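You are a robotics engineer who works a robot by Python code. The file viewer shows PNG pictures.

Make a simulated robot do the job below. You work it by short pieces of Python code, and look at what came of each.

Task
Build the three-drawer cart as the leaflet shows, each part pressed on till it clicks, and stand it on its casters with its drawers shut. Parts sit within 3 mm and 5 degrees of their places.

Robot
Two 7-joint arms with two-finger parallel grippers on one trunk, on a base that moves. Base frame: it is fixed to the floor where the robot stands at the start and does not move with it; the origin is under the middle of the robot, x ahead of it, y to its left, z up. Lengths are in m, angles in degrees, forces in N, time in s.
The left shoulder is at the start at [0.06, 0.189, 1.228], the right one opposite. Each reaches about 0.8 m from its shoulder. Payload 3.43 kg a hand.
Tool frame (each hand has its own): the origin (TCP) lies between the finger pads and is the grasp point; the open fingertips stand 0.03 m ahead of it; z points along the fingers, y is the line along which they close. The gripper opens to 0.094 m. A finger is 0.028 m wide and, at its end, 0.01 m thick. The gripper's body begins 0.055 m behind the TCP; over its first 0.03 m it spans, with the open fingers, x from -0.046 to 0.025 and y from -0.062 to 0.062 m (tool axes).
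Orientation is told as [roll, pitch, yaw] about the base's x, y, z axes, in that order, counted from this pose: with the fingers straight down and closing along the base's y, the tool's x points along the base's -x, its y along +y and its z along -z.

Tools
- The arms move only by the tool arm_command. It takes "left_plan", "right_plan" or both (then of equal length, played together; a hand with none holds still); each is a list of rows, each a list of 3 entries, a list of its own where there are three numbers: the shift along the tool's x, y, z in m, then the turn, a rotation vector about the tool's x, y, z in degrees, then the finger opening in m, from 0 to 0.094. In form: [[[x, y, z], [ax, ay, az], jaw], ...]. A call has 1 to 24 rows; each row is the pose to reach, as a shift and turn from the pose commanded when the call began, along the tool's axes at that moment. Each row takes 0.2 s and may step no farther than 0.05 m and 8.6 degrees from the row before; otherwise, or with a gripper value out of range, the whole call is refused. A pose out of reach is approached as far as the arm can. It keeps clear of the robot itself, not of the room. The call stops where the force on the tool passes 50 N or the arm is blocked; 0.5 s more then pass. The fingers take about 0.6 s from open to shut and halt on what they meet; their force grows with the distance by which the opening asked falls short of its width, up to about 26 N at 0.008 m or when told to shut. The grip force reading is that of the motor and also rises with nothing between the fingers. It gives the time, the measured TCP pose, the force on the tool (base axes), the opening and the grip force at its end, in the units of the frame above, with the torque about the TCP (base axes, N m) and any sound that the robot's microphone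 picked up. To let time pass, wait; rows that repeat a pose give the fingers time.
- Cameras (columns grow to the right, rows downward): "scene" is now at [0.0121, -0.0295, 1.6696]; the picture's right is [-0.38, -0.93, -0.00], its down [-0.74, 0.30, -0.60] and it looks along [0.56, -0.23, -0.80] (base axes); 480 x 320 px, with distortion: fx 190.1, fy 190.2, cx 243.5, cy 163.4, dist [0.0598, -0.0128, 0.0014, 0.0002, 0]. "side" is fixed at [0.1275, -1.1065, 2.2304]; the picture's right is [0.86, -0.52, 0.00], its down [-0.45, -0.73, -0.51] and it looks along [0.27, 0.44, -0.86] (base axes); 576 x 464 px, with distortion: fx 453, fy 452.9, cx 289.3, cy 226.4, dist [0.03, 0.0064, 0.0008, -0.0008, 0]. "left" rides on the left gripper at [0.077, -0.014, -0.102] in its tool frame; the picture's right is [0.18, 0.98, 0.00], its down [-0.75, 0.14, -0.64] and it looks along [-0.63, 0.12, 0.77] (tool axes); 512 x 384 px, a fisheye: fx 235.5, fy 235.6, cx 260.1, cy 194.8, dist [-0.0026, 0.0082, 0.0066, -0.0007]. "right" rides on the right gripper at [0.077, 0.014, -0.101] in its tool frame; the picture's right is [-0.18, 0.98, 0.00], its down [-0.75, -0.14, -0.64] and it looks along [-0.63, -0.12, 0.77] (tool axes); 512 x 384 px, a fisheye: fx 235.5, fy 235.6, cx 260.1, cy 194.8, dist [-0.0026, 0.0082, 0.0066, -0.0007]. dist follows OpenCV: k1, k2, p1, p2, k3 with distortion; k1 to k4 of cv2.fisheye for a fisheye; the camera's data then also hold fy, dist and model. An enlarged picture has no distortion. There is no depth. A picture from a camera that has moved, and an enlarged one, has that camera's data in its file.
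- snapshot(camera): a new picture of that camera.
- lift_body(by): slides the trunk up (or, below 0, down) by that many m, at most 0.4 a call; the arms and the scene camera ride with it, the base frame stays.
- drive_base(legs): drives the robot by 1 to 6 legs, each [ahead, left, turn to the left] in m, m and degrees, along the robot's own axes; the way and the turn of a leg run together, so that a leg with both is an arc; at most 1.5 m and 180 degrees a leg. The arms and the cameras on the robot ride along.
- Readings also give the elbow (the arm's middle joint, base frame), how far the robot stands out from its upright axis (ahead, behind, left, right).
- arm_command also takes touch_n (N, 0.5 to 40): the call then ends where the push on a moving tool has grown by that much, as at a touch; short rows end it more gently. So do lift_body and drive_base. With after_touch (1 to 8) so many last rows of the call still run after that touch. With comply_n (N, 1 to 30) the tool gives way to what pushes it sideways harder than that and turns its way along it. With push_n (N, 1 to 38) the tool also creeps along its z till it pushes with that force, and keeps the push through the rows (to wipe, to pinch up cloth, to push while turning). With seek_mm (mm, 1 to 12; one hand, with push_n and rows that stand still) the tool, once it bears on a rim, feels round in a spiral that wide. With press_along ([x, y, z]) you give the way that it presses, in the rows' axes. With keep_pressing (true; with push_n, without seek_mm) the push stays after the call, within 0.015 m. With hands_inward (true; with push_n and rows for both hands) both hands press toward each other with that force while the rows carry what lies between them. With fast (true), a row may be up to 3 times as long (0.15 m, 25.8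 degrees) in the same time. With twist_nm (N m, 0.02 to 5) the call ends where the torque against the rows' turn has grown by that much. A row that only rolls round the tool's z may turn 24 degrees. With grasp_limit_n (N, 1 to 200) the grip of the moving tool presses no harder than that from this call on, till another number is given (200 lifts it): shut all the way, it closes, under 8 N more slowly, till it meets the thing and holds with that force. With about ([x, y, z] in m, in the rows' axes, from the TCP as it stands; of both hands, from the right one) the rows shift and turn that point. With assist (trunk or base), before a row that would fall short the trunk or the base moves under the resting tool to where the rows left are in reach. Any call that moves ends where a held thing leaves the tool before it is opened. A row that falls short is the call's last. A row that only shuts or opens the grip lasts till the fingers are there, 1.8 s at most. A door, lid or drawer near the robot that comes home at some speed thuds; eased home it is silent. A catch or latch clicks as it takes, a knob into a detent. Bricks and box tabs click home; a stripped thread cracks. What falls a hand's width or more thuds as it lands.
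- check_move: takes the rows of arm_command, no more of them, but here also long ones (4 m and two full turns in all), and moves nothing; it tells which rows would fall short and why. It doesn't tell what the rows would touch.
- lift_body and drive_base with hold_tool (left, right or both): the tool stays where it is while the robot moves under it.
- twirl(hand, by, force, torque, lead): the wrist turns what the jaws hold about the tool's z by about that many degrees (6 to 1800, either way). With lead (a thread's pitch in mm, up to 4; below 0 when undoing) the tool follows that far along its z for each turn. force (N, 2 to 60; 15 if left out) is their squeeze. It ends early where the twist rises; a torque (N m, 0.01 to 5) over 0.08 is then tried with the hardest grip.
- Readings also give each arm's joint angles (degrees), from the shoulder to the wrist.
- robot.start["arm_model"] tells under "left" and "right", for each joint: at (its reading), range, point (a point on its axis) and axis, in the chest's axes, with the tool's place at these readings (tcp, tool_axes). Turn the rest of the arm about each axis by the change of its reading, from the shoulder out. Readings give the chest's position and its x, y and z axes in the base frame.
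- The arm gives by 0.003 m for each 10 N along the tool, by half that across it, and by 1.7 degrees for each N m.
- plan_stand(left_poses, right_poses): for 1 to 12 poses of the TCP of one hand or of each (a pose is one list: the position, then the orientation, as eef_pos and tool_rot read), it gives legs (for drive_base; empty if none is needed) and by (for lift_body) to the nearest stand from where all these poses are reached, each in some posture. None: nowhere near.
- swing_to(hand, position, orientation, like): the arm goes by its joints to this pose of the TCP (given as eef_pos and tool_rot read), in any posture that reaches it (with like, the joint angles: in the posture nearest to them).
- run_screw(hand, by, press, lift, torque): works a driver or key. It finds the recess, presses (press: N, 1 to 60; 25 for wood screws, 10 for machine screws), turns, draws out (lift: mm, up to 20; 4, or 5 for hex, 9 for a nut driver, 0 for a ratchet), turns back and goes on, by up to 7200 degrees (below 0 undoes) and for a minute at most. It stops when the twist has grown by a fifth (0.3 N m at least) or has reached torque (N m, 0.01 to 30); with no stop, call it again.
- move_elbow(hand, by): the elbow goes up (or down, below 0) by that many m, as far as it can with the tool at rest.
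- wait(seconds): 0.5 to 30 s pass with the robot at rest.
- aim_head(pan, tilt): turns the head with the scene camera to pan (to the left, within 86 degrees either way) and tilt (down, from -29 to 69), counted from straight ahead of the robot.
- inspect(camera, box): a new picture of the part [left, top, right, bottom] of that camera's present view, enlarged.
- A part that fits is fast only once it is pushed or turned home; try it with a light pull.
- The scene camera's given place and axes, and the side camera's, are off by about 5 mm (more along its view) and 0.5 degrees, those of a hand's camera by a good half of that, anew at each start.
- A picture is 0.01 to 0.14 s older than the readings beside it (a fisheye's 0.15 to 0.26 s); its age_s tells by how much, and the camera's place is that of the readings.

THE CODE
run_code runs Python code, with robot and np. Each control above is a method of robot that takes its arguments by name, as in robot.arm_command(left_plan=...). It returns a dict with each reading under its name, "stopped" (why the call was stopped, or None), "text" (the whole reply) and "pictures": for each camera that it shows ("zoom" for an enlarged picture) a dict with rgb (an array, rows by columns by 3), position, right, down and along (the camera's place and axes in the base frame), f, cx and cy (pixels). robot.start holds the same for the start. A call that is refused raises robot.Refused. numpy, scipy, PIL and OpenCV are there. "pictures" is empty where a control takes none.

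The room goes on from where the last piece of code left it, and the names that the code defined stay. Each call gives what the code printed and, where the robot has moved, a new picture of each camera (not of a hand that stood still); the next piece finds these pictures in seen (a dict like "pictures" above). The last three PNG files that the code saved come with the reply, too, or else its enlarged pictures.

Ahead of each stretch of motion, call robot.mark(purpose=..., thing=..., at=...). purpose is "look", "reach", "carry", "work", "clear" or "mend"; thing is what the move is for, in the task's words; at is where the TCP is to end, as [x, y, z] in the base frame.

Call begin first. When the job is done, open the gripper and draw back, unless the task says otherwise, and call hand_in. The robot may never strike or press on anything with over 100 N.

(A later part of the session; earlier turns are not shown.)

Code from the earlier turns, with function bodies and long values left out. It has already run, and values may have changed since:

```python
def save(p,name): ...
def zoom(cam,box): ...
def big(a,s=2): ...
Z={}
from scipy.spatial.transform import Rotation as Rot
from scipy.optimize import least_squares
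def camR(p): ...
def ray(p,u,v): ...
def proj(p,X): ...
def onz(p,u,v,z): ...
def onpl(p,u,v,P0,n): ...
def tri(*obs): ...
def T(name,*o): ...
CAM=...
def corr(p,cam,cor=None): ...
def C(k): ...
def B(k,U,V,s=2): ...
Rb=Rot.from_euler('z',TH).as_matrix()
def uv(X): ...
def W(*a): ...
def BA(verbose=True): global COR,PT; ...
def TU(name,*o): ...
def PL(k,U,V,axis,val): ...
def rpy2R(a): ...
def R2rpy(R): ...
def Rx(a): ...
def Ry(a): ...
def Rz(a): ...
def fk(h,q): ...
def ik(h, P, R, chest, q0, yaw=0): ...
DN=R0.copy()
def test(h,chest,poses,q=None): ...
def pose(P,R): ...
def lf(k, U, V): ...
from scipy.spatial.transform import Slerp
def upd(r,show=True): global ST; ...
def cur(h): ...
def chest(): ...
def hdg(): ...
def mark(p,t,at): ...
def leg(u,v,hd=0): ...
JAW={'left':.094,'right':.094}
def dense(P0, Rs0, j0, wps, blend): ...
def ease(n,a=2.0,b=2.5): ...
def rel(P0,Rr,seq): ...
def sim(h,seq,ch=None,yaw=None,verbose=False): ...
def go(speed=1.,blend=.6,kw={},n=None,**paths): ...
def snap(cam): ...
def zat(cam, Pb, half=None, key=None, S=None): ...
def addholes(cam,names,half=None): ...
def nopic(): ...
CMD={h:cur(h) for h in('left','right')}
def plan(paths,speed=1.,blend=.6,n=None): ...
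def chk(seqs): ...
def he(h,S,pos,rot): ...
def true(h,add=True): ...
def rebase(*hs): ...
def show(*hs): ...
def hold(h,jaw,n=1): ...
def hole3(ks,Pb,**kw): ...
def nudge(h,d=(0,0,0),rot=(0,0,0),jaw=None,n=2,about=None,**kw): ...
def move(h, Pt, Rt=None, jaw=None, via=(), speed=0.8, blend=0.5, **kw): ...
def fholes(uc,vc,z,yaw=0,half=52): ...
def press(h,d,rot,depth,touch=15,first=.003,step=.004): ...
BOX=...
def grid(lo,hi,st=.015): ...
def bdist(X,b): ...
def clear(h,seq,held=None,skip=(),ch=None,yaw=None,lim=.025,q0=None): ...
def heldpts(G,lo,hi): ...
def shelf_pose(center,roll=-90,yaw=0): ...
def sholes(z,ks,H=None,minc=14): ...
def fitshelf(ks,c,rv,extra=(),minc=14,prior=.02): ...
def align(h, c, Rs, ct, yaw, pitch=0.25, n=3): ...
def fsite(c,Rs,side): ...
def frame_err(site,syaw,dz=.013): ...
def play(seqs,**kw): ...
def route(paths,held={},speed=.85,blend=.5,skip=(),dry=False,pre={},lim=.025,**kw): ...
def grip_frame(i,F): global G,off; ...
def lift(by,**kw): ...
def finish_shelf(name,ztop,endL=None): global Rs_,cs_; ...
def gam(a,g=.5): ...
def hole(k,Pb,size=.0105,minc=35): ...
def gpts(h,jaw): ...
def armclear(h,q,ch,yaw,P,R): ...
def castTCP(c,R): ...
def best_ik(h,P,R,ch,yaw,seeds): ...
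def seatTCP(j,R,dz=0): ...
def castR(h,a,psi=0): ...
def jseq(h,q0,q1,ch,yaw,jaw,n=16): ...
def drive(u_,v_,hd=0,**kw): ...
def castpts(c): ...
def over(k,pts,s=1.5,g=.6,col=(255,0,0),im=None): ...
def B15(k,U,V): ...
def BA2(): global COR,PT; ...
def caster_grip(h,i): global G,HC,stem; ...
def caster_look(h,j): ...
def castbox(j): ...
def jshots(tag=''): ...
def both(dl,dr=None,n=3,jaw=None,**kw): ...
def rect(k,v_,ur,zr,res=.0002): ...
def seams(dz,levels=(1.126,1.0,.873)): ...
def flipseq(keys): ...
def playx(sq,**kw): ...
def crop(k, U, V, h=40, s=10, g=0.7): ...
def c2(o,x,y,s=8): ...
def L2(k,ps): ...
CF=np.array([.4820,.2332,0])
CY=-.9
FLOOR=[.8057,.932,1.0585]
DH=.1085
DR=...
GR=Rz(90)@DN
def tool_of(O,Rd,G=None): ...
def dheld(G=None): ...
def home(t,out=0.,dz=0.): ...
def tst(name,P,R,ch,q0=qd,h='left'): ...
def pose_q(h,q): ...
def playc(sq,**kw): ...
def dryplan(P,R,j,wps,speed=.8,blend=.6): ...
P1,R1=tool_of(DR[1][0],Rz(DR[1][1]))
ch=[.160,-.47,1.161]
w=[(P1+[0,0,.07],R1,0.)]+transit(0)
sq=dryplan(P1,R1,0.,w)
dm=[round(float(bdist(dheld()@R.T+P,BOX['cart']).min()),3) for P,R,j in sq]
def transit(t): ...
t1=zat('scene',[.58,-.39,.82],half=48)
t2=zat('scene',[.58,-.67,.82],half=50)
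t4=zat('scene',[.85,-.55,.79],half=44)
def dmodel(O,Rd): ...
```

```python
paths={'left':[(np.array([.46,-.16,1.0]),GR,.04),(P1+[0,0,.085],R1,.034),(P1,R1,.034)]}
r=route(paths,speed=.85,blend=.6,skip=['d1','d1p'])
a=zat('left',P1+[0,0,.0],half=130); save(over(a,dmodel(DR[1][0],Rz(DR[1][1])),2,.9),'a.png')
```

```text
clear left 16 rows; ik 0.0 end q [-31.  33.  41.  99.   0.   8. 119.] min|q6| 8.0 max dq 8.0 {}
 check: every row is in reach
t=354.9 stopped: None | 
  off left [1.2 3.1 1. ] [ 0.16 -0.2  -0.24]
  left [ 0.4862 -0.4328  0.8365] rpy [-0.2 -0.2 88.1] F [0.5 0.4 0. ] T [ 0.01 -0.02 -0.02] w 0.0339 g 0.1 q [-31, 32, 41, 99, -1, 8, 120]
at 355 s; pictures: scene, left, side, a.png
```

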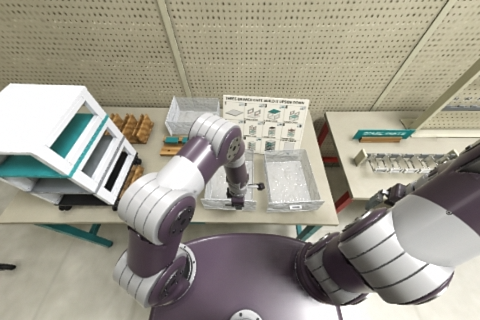

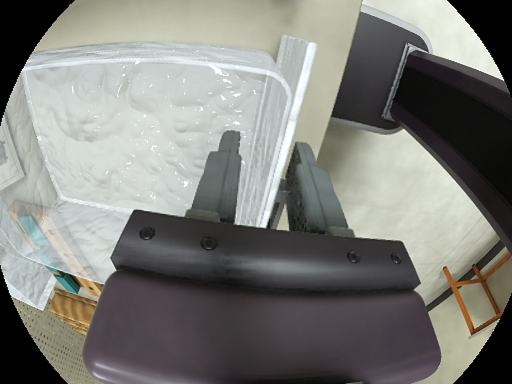

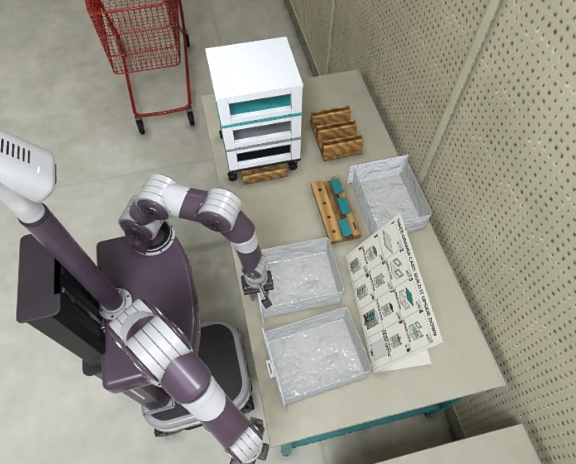

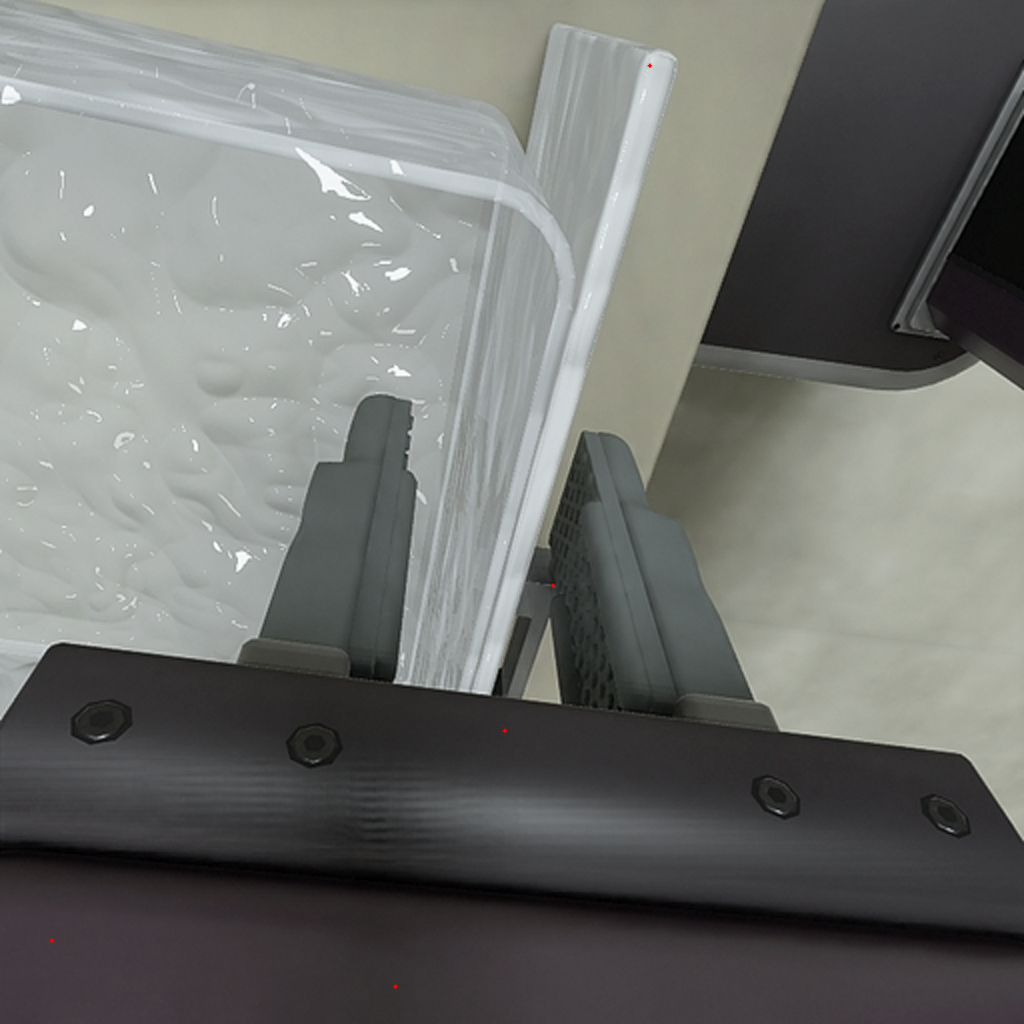

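```python
P,R=CMD['left']
r=play({'left':[(P+[0,-.0015,0],R,.02),(P+[0,-.0015,0],R,0.)]}); show('left')
Pg,Rg=true('left',False)
mark('carry','first drawer',tool_of(home(0,.085),Rz(CY))[0])
P,R=CMD['left']
r=play({'left':[(P+[0,0,z],R,0.) for z in(.004,.014,.032,.055,.07)]}); show('left')
k1=zat('side',[.62,-.39,.87],half=66); k2_=zat('scene',[.62,-.39,.87],half=60)
Pn,Rn=true('left',False)
G=(Rz(DR[1][1]).T@(Pg-DR[1][0]),Rz(DR[1][1]).T@Rg); print(G[0],R2rpy(G[1]))
def dpose(P,R,G): Rd=R@G[1].T; return P-Rd@G[0],Rd
save(over(k1,dmodel(*dpose(Pn,Rn,G)),2,1.2),'a.png'); save(over(k2_,dmodel(*dpose(Pn,Rn,G)),2,1.2),'b.png')
```

```text
t=355.6 stopped: None | 
  off left [ 2.3  1.1 -0.5] [ 0.24 -0.27  0.03]
  left [ 0.4877 -0.4354  0.8353] rpy [-0.3 -0.3 88.3] F [1.2 1.3 2.1] T [ 0.21 -0.09  0.06] w 0.0113 g 25.3 q [-32, 32, 41, 99, -2, 8, 121]
t=357.1 stopped: None | 
  off left [ 0.1  0.4 -0.2] [-0.02  0.42 -0.28]
  left [ 0.4862 -0.4357  0.9055] rpy [ 0.3 -0.1 88. ] F [ 0.2  0.2 -2.9] T [-0.1   0.3  -0.01] w 0.0113 g 26.4 q [-32, 21, 37, 106, 1, 16, 118]
[ 0.0037 -0.0454 -0.0142] [-0.3175 -0.2931 89.9566]
at 357 s; pictures: scene, left, side, a.png, b.png
```

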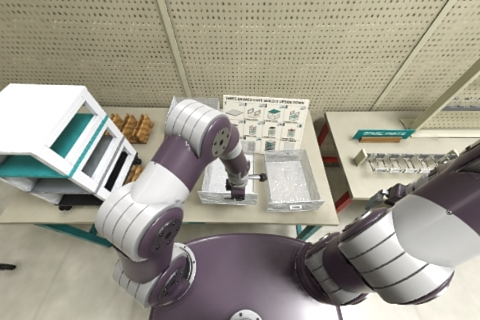

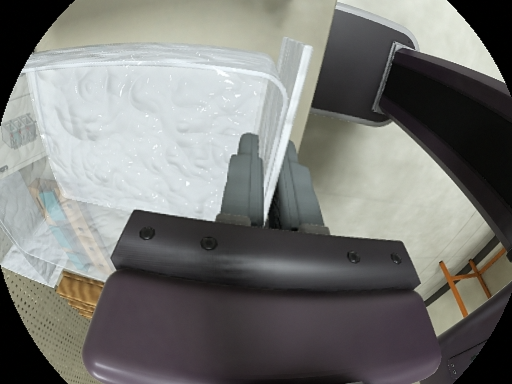

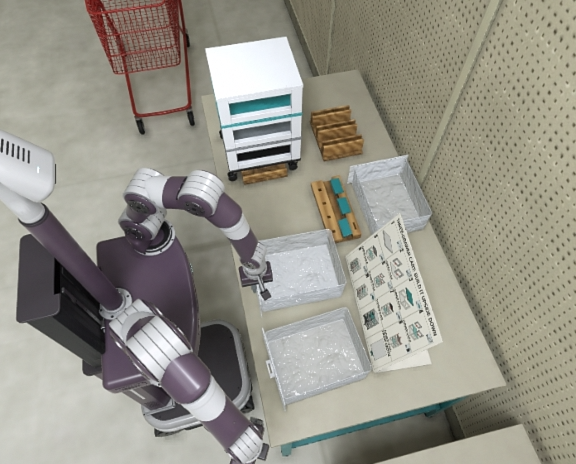

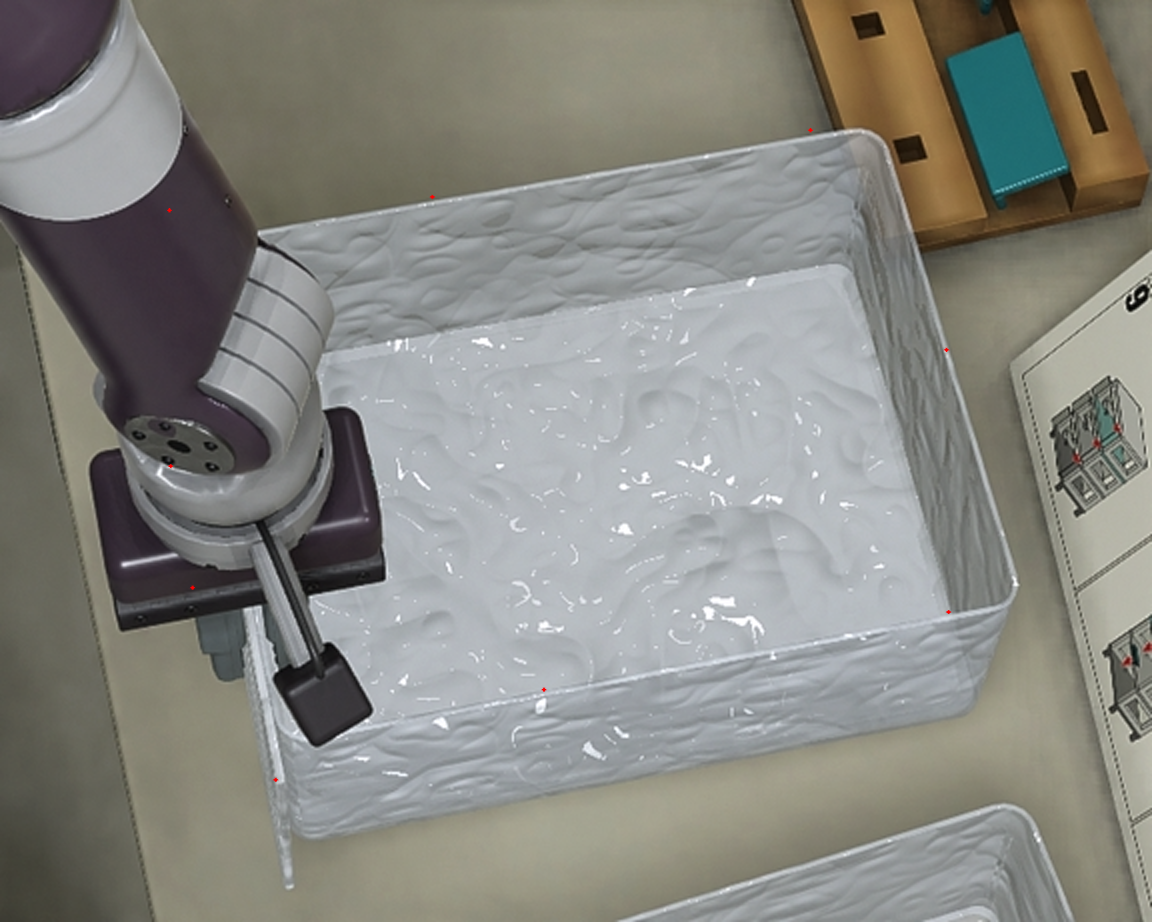

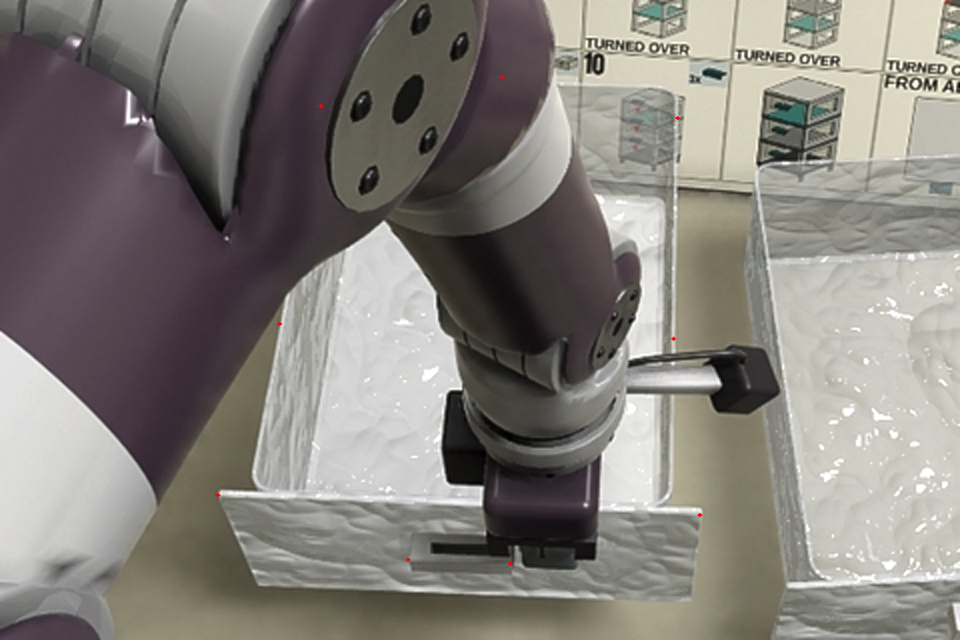

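```python
BOX.pop('d1'); BOX.pop('d1p')
G1=(G[0],Ry(-.5)@G[1])
w=transit(0)[:-1]+[(*tool_of(home(0,.306,.002),Rz(CY),G1),0.)]
r=route({'left':w},held={'left':dheld(G1)},speed=.7,blend=.6,lim=.04)
Pn,Rn=true('left',False); O,Rd=dpose(Pn,Rn,G1); print(O-home(0,.306,.002),R2rpy(Rd@DN))
```

```text
clear left 28 rows; ik 0.0 end q [93. 45. 21. 75.  1. 38. -6.] min|q6| 14.0 max dq 10.0 {('held', 'cart'): (0.023, 27)}
 check: every row is in reach
t=360.5 stopped: None | 
  off left [-4.5  0.2 -1.6] [0.22 0.05 0.15]
t=364.4 stopped: None | 
  off left [-2.5  0.3 -3.7] [-0.43 -0.16 -0.03]
  left [0.1765 0.1928 0.8982] rpy [-1.   0.1 89. ] F [ 1.2 -0.2 -0.8] T [-0.1   0.27  0.  ] w 0.0114 g 25.9 q [94, 45, 23, 74, 1, 38, -7]
[-0.0025  0.0004 -0.0041] [-0.4298 -0.1693 -0.933 ]
at 364 s; pictures: scene, left, side
```

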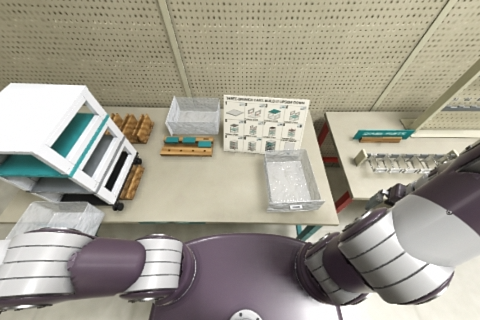

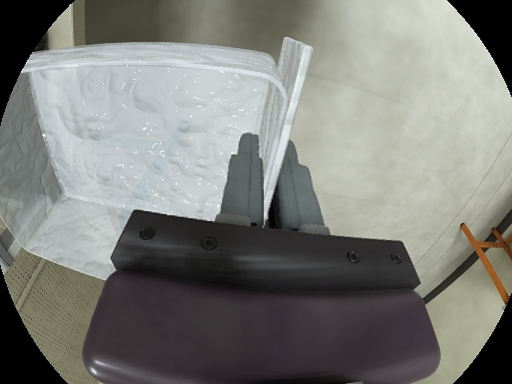

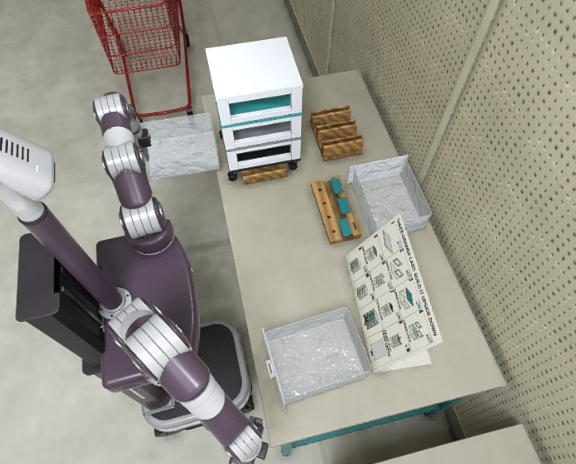

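```python
def rim(n=14):
    xs=np.linspace(.02,.258,n); ys=np.linspace(-.085,.085,n)
    return np.r_[[[x,.1037,0] for x in xs],[[x,-.1037,0] for x in xs],[[.277,y,0] for y in ys],[[0,y,0] for y in np.linspace(-.118,.118,n)]]
def cartpts(t):
    Rc=Rz(CY); return [CF+Rc@[.002,s*.1062,0]+[0,0,FLOOR[t]+z] for s in(-1,1) for z in(0,.1125)]+[CF+Rc@[0,s*.125,0]+[0,0,FLOOR[t]+z] for s in(-1,1) for z in(0,.1125)]
def look3(t,G):
    Pn,Rn=true('left',False); O,Rd=dpose(Pn,Rn,G); pts=rim()@Rd.T+O; ks=[]
    for cam,c,hf,nm in(('side',O+Rd@[.2,0,-.04],50,'a'),('scene',O+Rd@[.25,0,-.03],40,'b'),('left',O+Rd@[.25,0.02,-.02],100,'c')):
        k=zat(cam,c,half=hf); ks.append(k); im=over(k,pts,2,1.2); save(over(k,cartpts(t),2,col=(0,0,255),im=im),nm+'.png')
    return ks,O,Rd
ks,O,Rd=look3(0,G1)
```

```text
at 364 s; pictures: a.png, b.png, c.png
```

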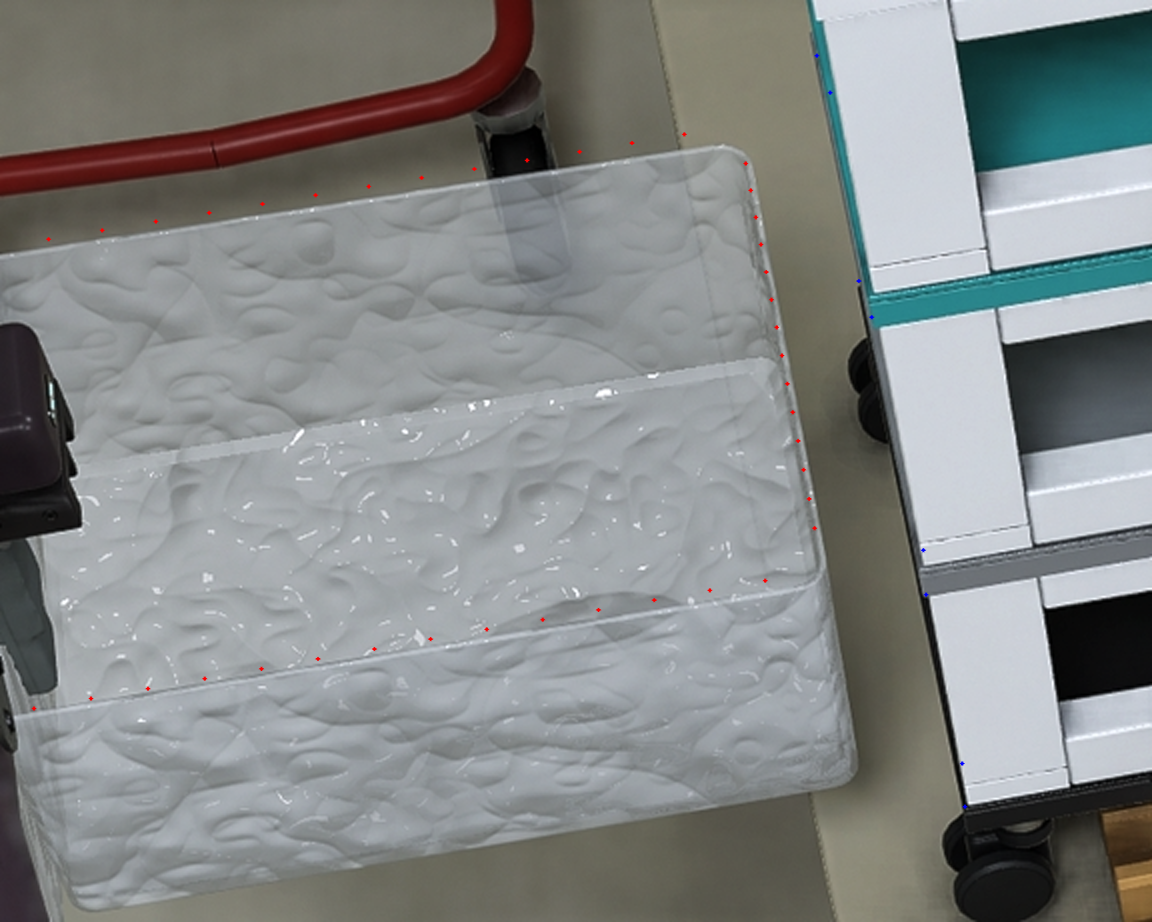

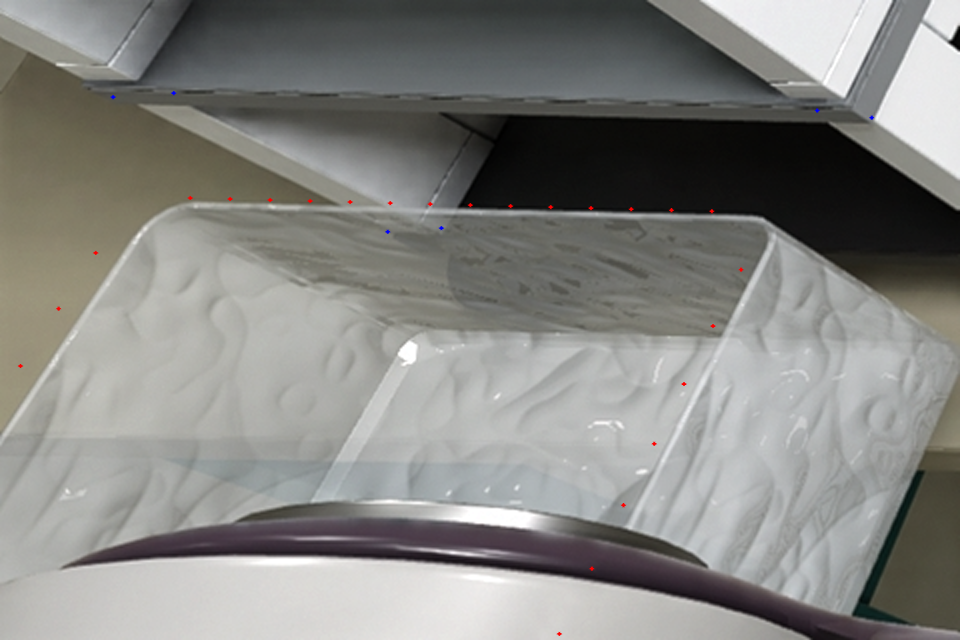

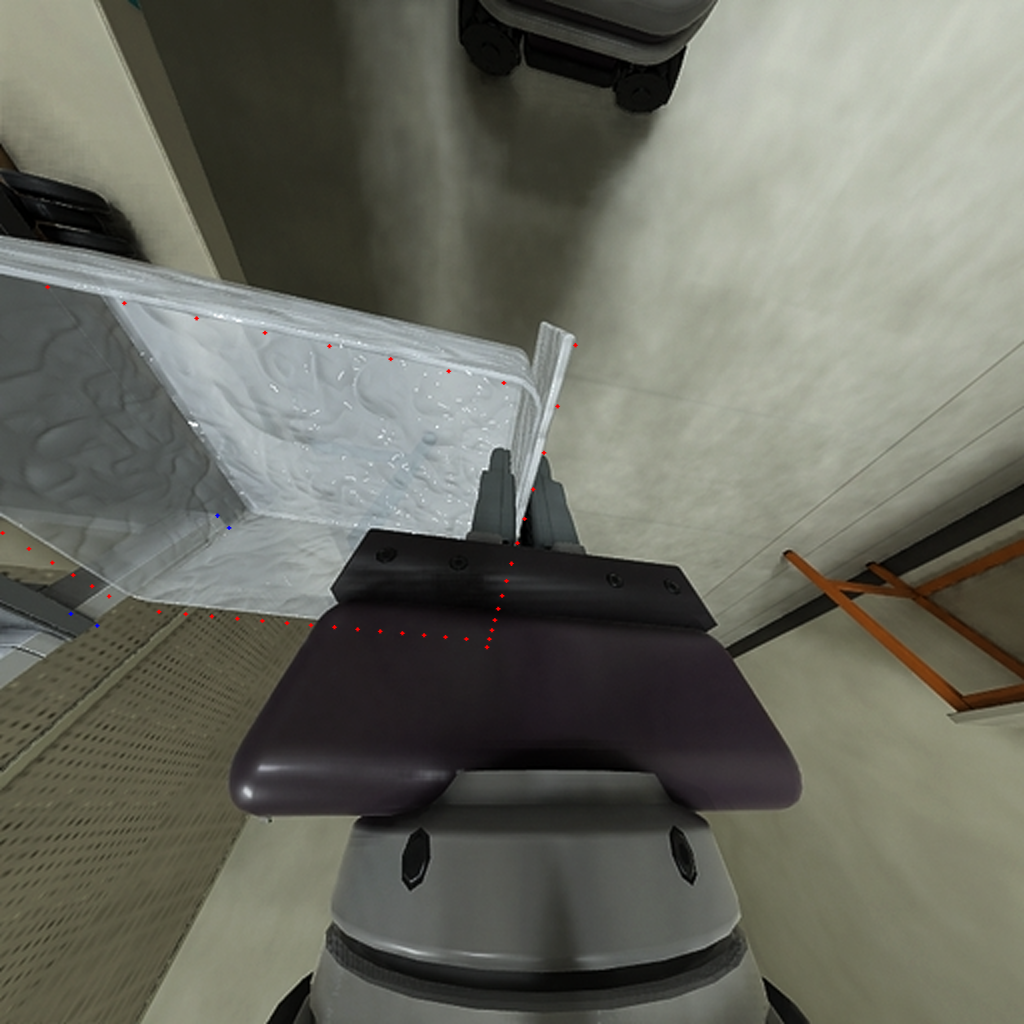

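```python
from scipy.ndimage import map_coordinates, gaussian_filter, gaussian_filter1d
EDG={'l':([.02,.1037,0],[.258,.1037,0]),'r':([.02,-.1037,0],[.258,-.1037,0]),'b':([.277,-.085,0],[.277,.085,0]),'f':([0,-.116,0],[0,.116,0])}
def pj(k,X): return proj(C(k),np.atleast_2d(X)@Rb.T)
def res_line(k,e,uvp,O,Rd):
    a,b=[pj(k,O+Rd@np.array(p))[0] for p in EDG[e]]
    t=(b-a)/np.linalg.norm(b-a); n=np.array([-t[1],t[0]]); return (np.atleast_2d(uvp)-a)@n
def fitd(obs,O,Rd,prior=.3):
    def un(x): return O+x[:3]/1000,Rot.from_rotvec(np.radians(x[3:])).as_matrix()@Rd
    def f(x):
        O2,R2=un(x); return np.r_[np.concatenate([res_line(k,e,p,O2,R2)*w for k,e,p,w in obs]),x[:3]*prior,x[3:]*prior]
    s=least_squares(f,np.zeros(6),loss='soft_l1'); return *un(s.x),s
def ridge(k,e,O,Rd,rg=(0,1),rad=4,n=16,sig=.9):
    im=Z[k]['rgb'].astype(float).mean(2); A,Bp=map(np.array,EDG[e]); out=[]
    a,b=pj(k,O+Rd@A)[0],pj(k,O+Rd@Bp)[0]; t=(b-a)/np.linalg.norm(b-a); nn=np.array([-t[1],t[0]])
    for f in np.linspace(*rg,n):
        c=pj(k,O+Rd@(A+(Bp-A)*f))[0]
        if not(6<c[0]<im.shape[1]-6 and 6<c[1]<im.shape[0]-6): continue
        ss=np.arange(-rad-4,rad+4.01,.25); tt=np.arange(-5,5.1,1.)
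        Pp=c+ss[:,None,None]*nn+tt[None,:,None]*t
        pr=np.median(map_coordinates(im,[Pp[...,1],Pp[...,0]],order=1,mode='nearest'),axis=1)
        d2=-gaussian_filter1d(pr,sig*4,order=2); m=np.abs(ss)<=rad; out.append(c+ss[m][np.argmax(d2[m])]*nn)
    return np.array(out)
def h2(ps): return (np.array(ps,float)-.5)/2
sd,sc,hc=ks
obs=[(sd,'l',h2([(0,255),(300,211),(680,150)]),1),(sd,'r',h2([(16,715),(430,647),(770,586)]),1),(sd,'b',h2([(757,200),(790,380),(820,535)]),1),
     (sc,'l',h2([(0,441),(130,252)]),1),(sc,'r',h2([(633,528),(770,245)]),1),(sc,'b',h2([(230,207),(700,215)]),1),
     (hc,'l',h2([(160,602),(310,617)]),1),(hc,'b',h2([(0,517),(100,580)]),1),(hc,'r',h2([(124,295),(450,366)]),1),(hc,'f',h2([(570,345),(530,480)]),1)]
O2,R2,s=fitd(obs,O,Rd); print(s.x.round(2),s.fun.round(1))
def report(O2,R2,t):
    Rc=Rz(CY); loc=lambda p:(Rc.T@(O2+R2@np.array(p)-CF-[0,0,FLOOR[t]])*1000).round(1)
    print('rpy',R2rpy(Rc.T@R2@DN).round(2),'front bottom mid',loc([0,0,-DH]),'rear bottom L',loc([.278,.1045,-DH]),'R',loc([.278,-.1045,-DH]),'rear top mid',loc([.278,0,0]))
report(O2,R2,0)
for k,nm in zip(ks,'abc'): save(over(k,rim()@R2.T+O2,2,1.2),nm+'.png')
```

```text
[ 1.31 -1.39 -1.53 -0.71  0.87 -0.1 ] [-0.8  0.1 -1.4 -0.1 -0.3 -3.   0.2 -0.2  0.3  0.9  1.7  3.4  0.1 -2.4 -1.2 -0.4  0.2  1.1  1.7 -0.1 -0.1  0.5  1.1  0.4 -0.4 -0.5 -0.2  0.3 -0. ]
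rpy [-1.16  0.69 -0.14] front bottom mid [-308.5   -3.2   -3.6] rear bottom L [-30.3 100.6  -9.1] R [ -30.7 -108.4   -4.8] rear top mid [-29.2  -1.7 101.5]
at 364 s; pictures: a.png, b.png, c.png
```

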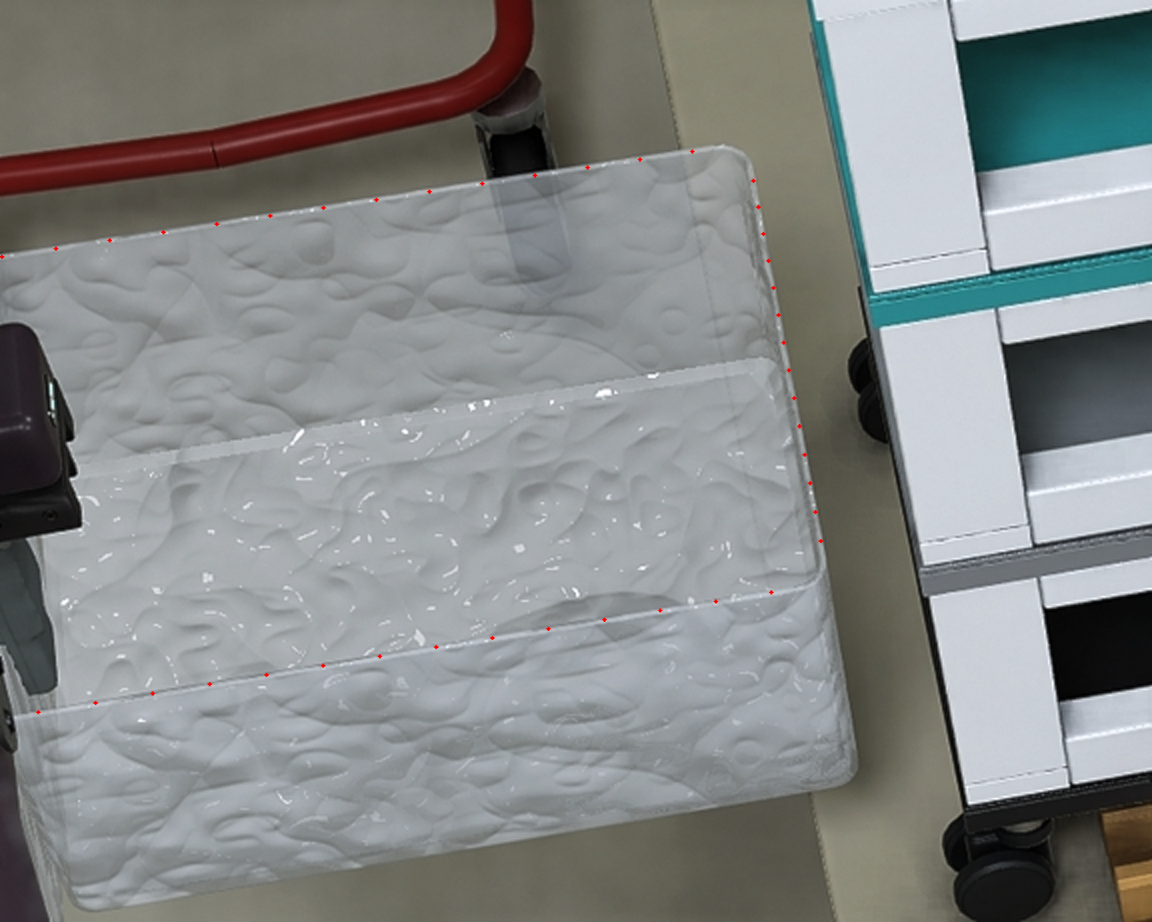

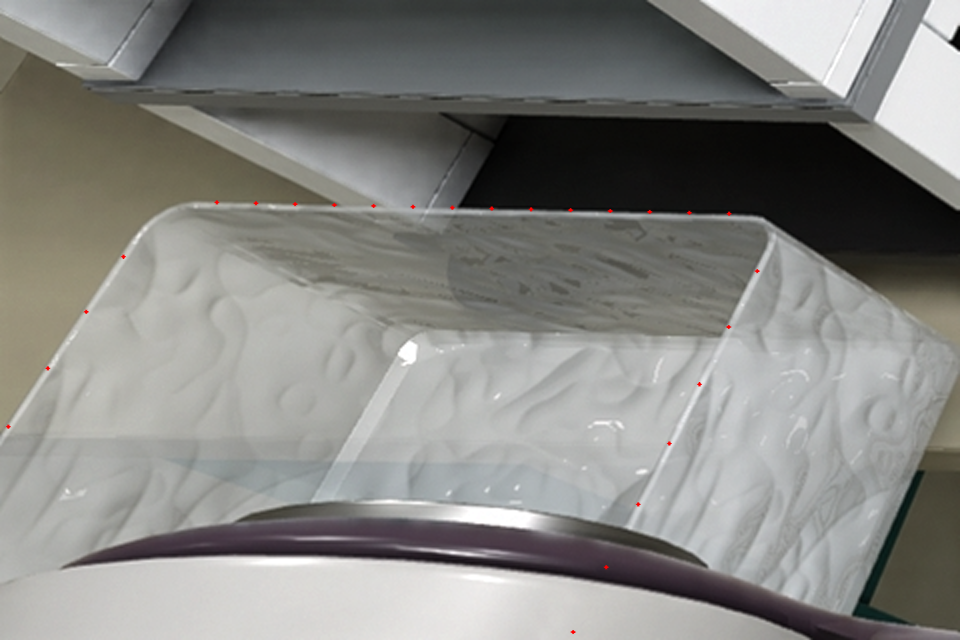

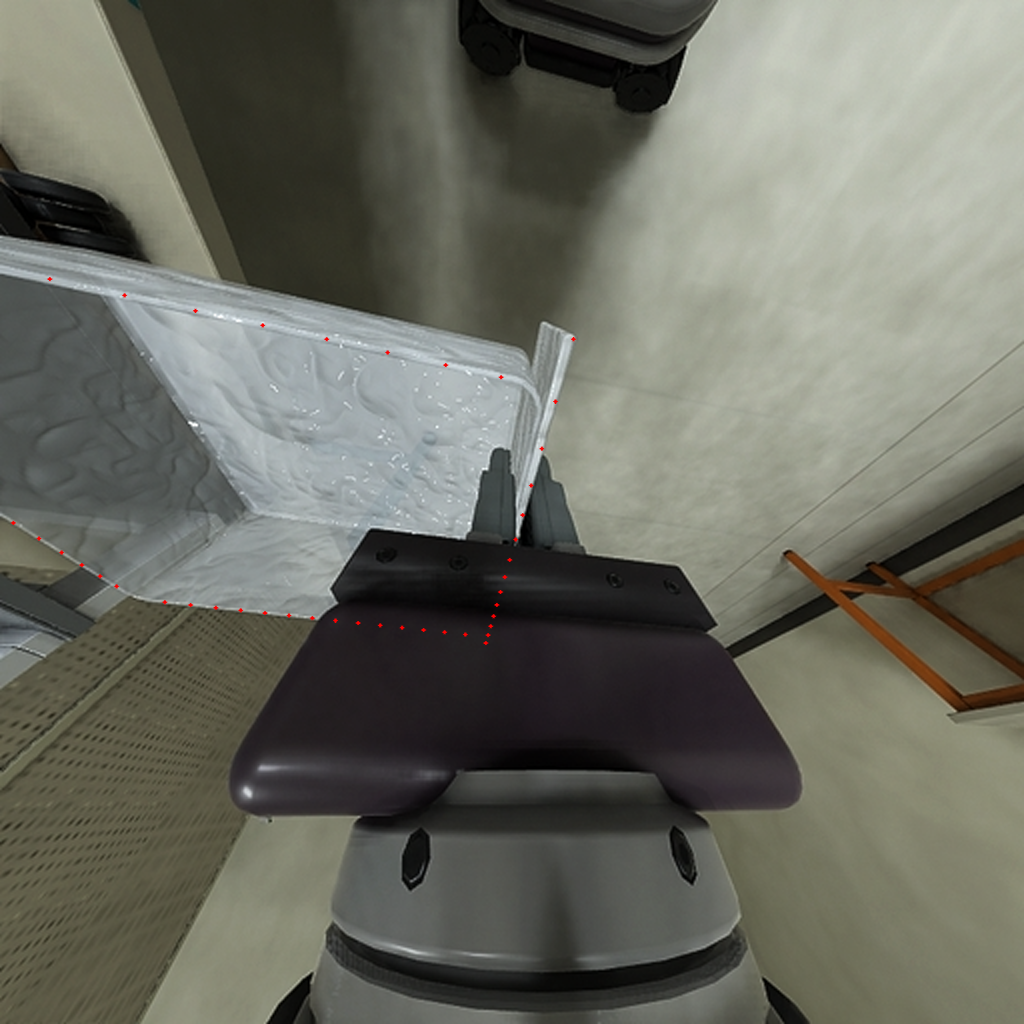

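```python
def refit(ks,O,Rd,rgs=None,show_=True):
    sd,sc,hc=ks; obs=[]
    spec=[(sd,'l',(0,1),1),(sd,'r',(.05,1),1),(sd,'b',(0,1),1),(sc,'l',(.75,1),1),(sc,'r',(.7,1),1),(sc,'b',(0,1),1),(hc,'l',(.6,1),1),(hc,'b',(.6,1),1),(hc,'r',(0,.6),.6),(hc,'f',(0,.2),.6)] if rgs is None else rgs
    for k,e,rg,w in spec:
        p=ridge(k,e,O,Rd,rg,rad=3,n=8)
        if len(p): obs.append((k,e,p,w*.6))
    O2,R2,s=fitd(obs,O,Rd)
    if show_: print('  fit',s.x.round(2),{CAM[k][:2]+e:(round(float(np.median(res_line(k,e,p,O2,R2))),1),round(float(np.std(res_line(k,e,p,O2,R2))),1)) for k,e,p,w in obs})
    return O2,R2
O3,R3=refit(ks,O2,R2); report(O3,R3,0)
Pn,Rn=true('left',False); G1=(R3.T@(Pn-O3),R3.T@Rn); print(G1[0],R2rpy(G1[1]))
def aim(t,out,G,dz=.002,gain=1.,n=3,**kw):
    Pt,Rt=tool_of(home(t,out,dz),Rz(CY),G); Pn,Rn=true('left',False); P,R=CMD['left']
    d=Pt-Pn; rv=Rot.from_matrix(Rt@Rn.T).as_rotvec()
    # between the commanded and the measured pose
    Pg=Pt+gain*(P-Pn)*.5; Rg=Rot.from_rotvec(.5*gain*Rot.from_matrix(R@Rn.T).as_rotvec()).as_matrix()@Rt
    sl=Slerp([0,1],Rot.from_matrix([R,Rg])); r=play({'left':[(P+(Pg-P)*f,sl(f).as_matrix(),0.) for f in np.arange(1,n+1)/n]},**kw)
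    show('left'); report(*dpose(*true('left',False),G),t); return r
r=aim(0,.287,G1)
```

```text
fit [-0.37 -0.24 -0.74  0.18  0.01  0.14] {'sil': (-0.4, 0.2), 'sir': (-0.1, 0.2), 'sib': (0.0, 0.2), 'scl': (0.4, 0.1), 'scr': (-0.0, 0.3), 'scb': (-0.8, 0.2), 'lel': (0.2, 0.1), 'leb': (0.8, 0.1), 'ler': (0.2, 0.6), 'lef': (2.3, 1.1)}
rpy [-0.97  0.7   0.01] front bottom mid [-308.9   -3.1   -4.3] rear bottom L [-30.9 101.4  -9.5] R [ -30.9 -107.5   -6. ] rear top mid [-29.6  -1.2 100.7]
[ 0.0028 -0.0437 -0.0123] [-1.6882 -0.8389 89.9159]
t=365.4 stopped: None | 
  off left [-0.4 -1.3 -2.1] [-0.35  0.12 -0.09]
  left [0.1977 0.1926 0.9031] rpy [-1.5 -0.6 88.9] F [ 0.3  0.2 -2.5] T [-0.08  0.28 -0.04] w 0.0114 g 26.5 q [92, 44, 23, 75, 3, 37, -6]
rpy [-0.2   0.17 -0.08] front bottom mid [-286.7   -1.7    1. ] rear bottom L [ -8.6 102.4  -0.2] R [  -8.9 -106.6    0.6] rear top mid [ -8.4  -1.7 108.7]
at 365 s; pictures: scene, left, side
```

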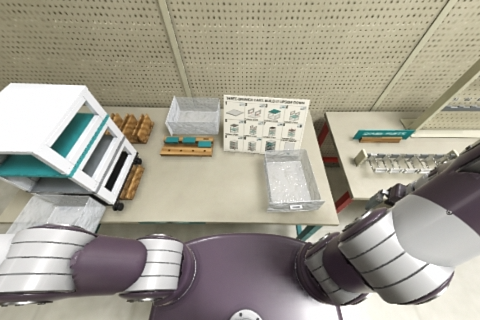

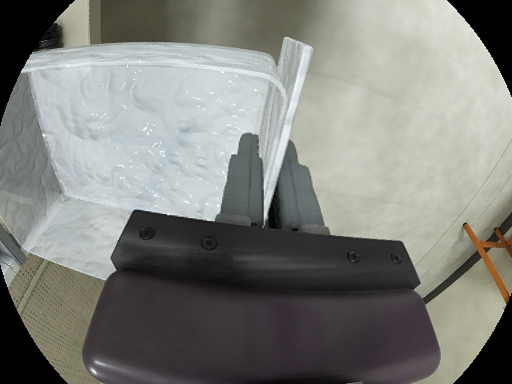

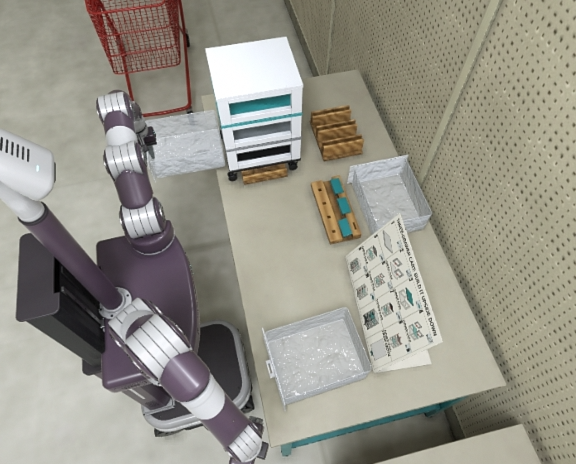

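```python
ks,O,Rd=look3(0,G1); O3,R3=refit(ks,O,Rd); report(O3,R3,0)
k=zat('scene',CF+[0,-.1,.87],half=22); im=over(k,rim(30)@R3.T+O3,2,1.); save(over(k,cartpts(0),2,col=(0,0,255),im=im),'b.png')
k=zat('side',CF+[0,-.1,.87],half=26); im=over(k,rim(30)@R3.T+O3,2,1.); save(over(k,cartpts(0),2,col=(0,0,255),im=im),'a.png')
k=zat('left',CF+[0,.1,.89],half=30); im=over(k,rim(30)@R3.T+O3,2,.7); save(over(k,cartpts(0),2,col=(0,0,255),im=im),'c.png')
```

```text
fit [ 0.38 -0.05  0.89  0.07  0.12  0.27] {'sil': (-0.4, 0.2), 'sir': (-0.2, 0.2), 'sib': (0.0, 0.4), 'scl': (0.1, 0.2), 'scr': (0.0, 0.3), 'scb': (-0.3, 0.3), 'lel': (0.9, 0.0), 'leb': (0.3, 0.0), 'ler': (0.8, 0.6), 'lef': (1.6, 1.1)}
rpy [-0.13  0.29  0.19] front bottom mid [-286.6   -1.6    1.9] rear bottom L [ -8.9 103.8   0.3] R [  -8.2 -105.2    0.8] rear top mid [ -8.   -0.4 109. ]
at 365 s; pictures: b.png, a.png, c.png
```

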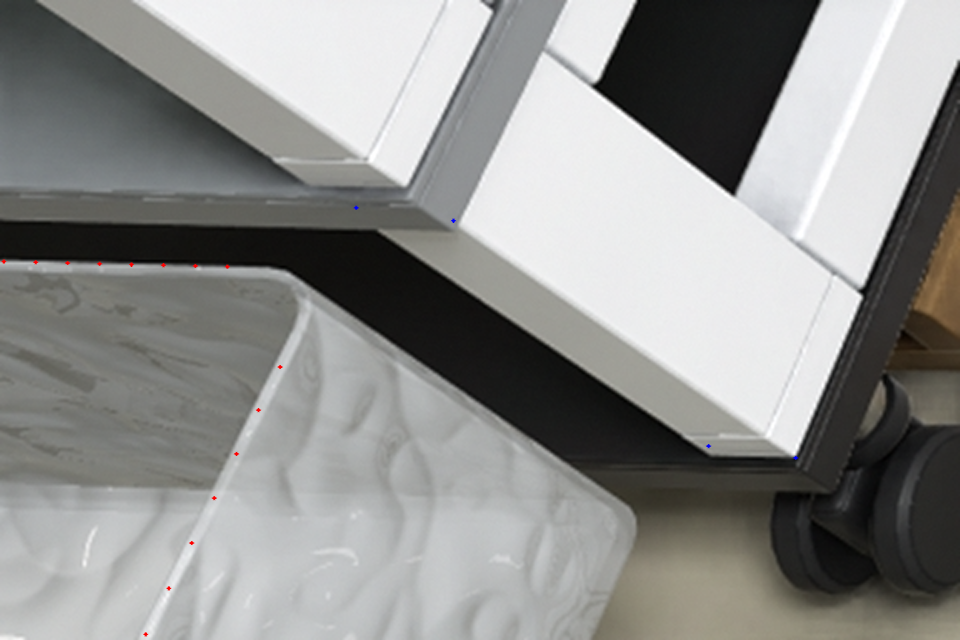

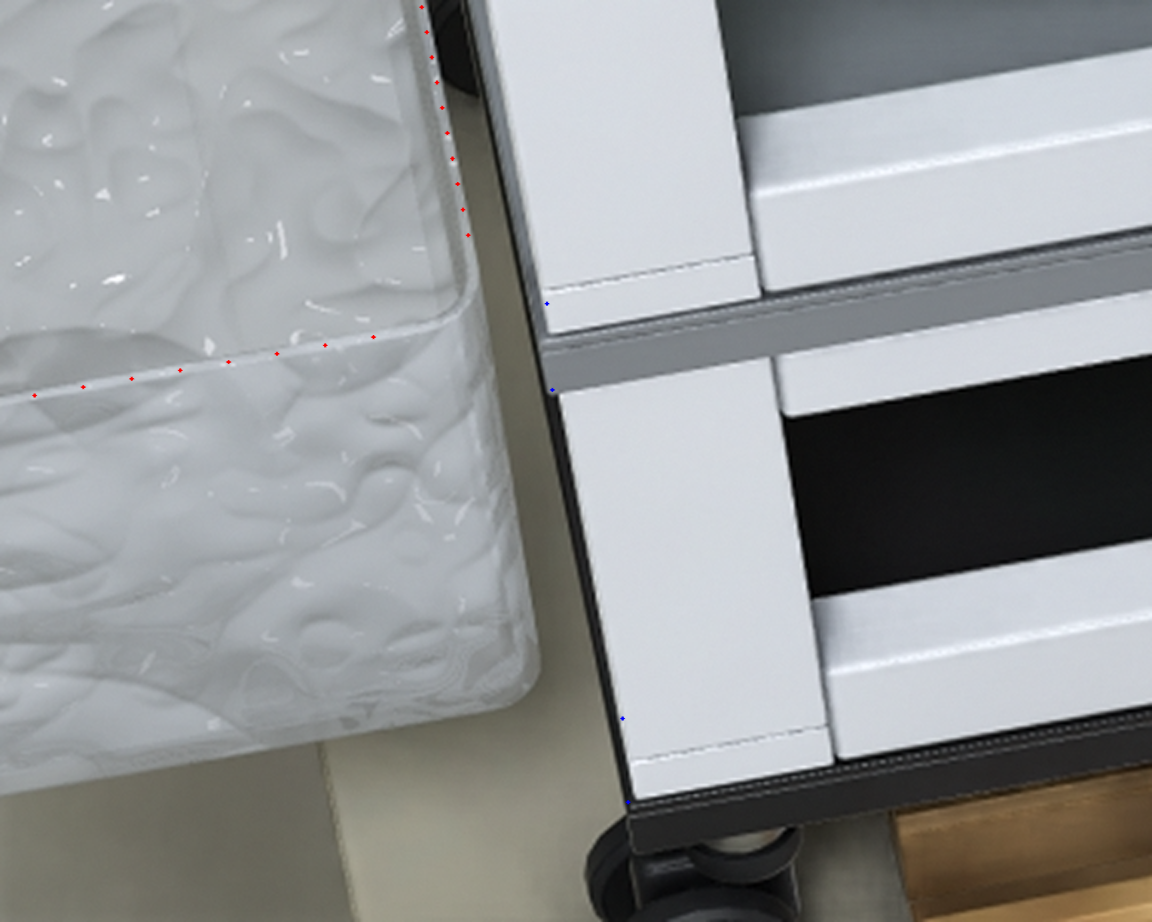

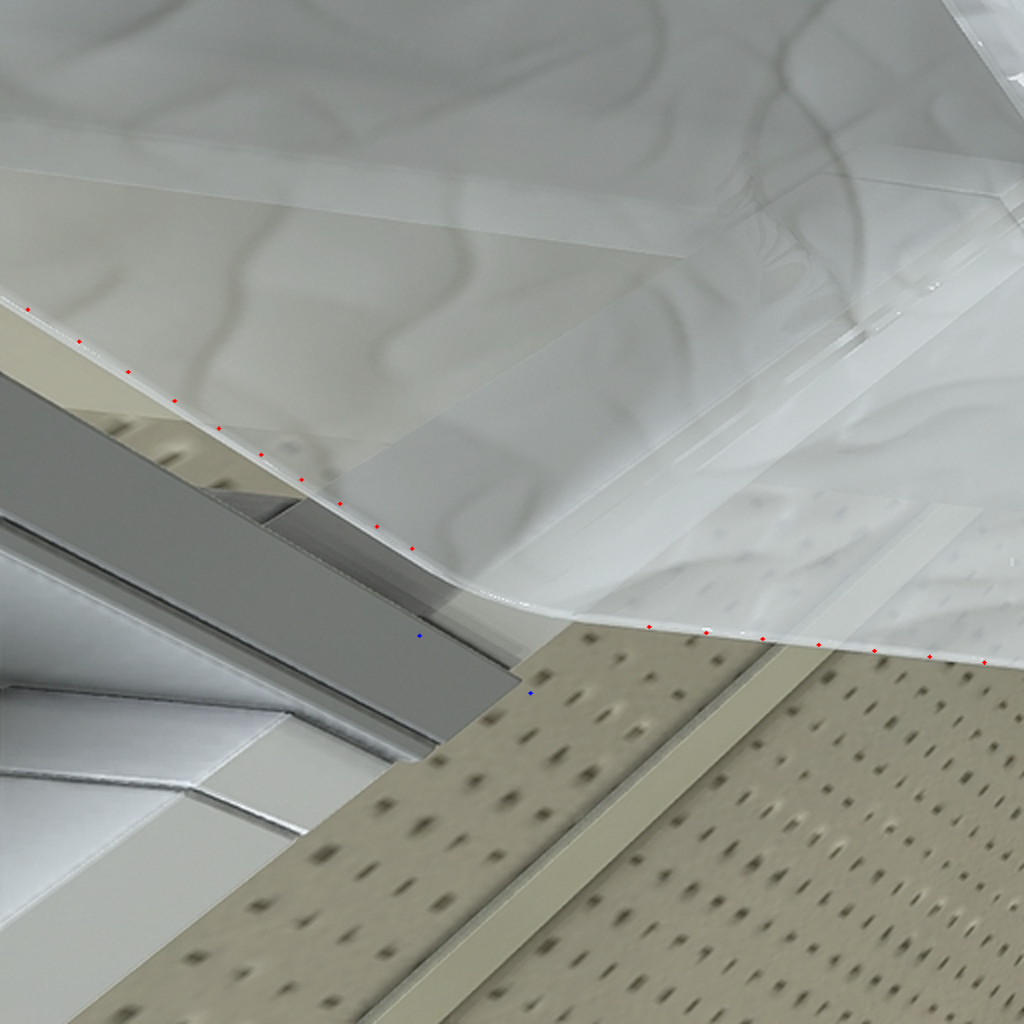

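```python
Pn,Rn=true('left',False); G1=(.5*G1[0]+.5*R3.T@(Pn-O3),Rot.from_matrix([G1[1],R3.T@Rn]).mean().as_matrix())
AX=Rz(CY)[:,0]
def slide(ds,d0=(0,0,0),rot=(0,0,0),**kw):
    P,R=CMD['left']; R2=Rot.from_rotvec(np.radians(rot)).as_matrix()@R
    r=play({'left':[(P+np.array(d0)+AX*d,R2,JAW['left']) for d in ds]},**kw); show('left'); return r
print(CMD['left'][0]-Pn)
r=slide([.002,.007,.012,.018,.024,.030],[0,.0005,.0003],touch_n=3)
report(*dpose(*true('left',False),G1),0)
```

```text
[0.0003 0.0009 0.0015]
t=367.2 stopped: None | 
  off left [ 0.4  0.5 -2.3] [-0.19  0.13 -0.04]
  left [0.2284 0.194  0.9026] rpy [-1.5 -0.7 89. ] F [-0.6  1.4 -2.9] T [-0.1   0.27 -0.05] w 0.0114 g 26.5 q [88, 44, 23, 75, 2, 37, -2]
rpy [-0.11  0.28  0.08] front bottom mid [-256.1    0.3    1. ] rear bottom L [ 21.8 105.2  -0.5] R [  22.1 -103.8   -0.1] rear top mid [ 22.5   0.9 108.2]
at 367 s; pictures: scene, left, side
```

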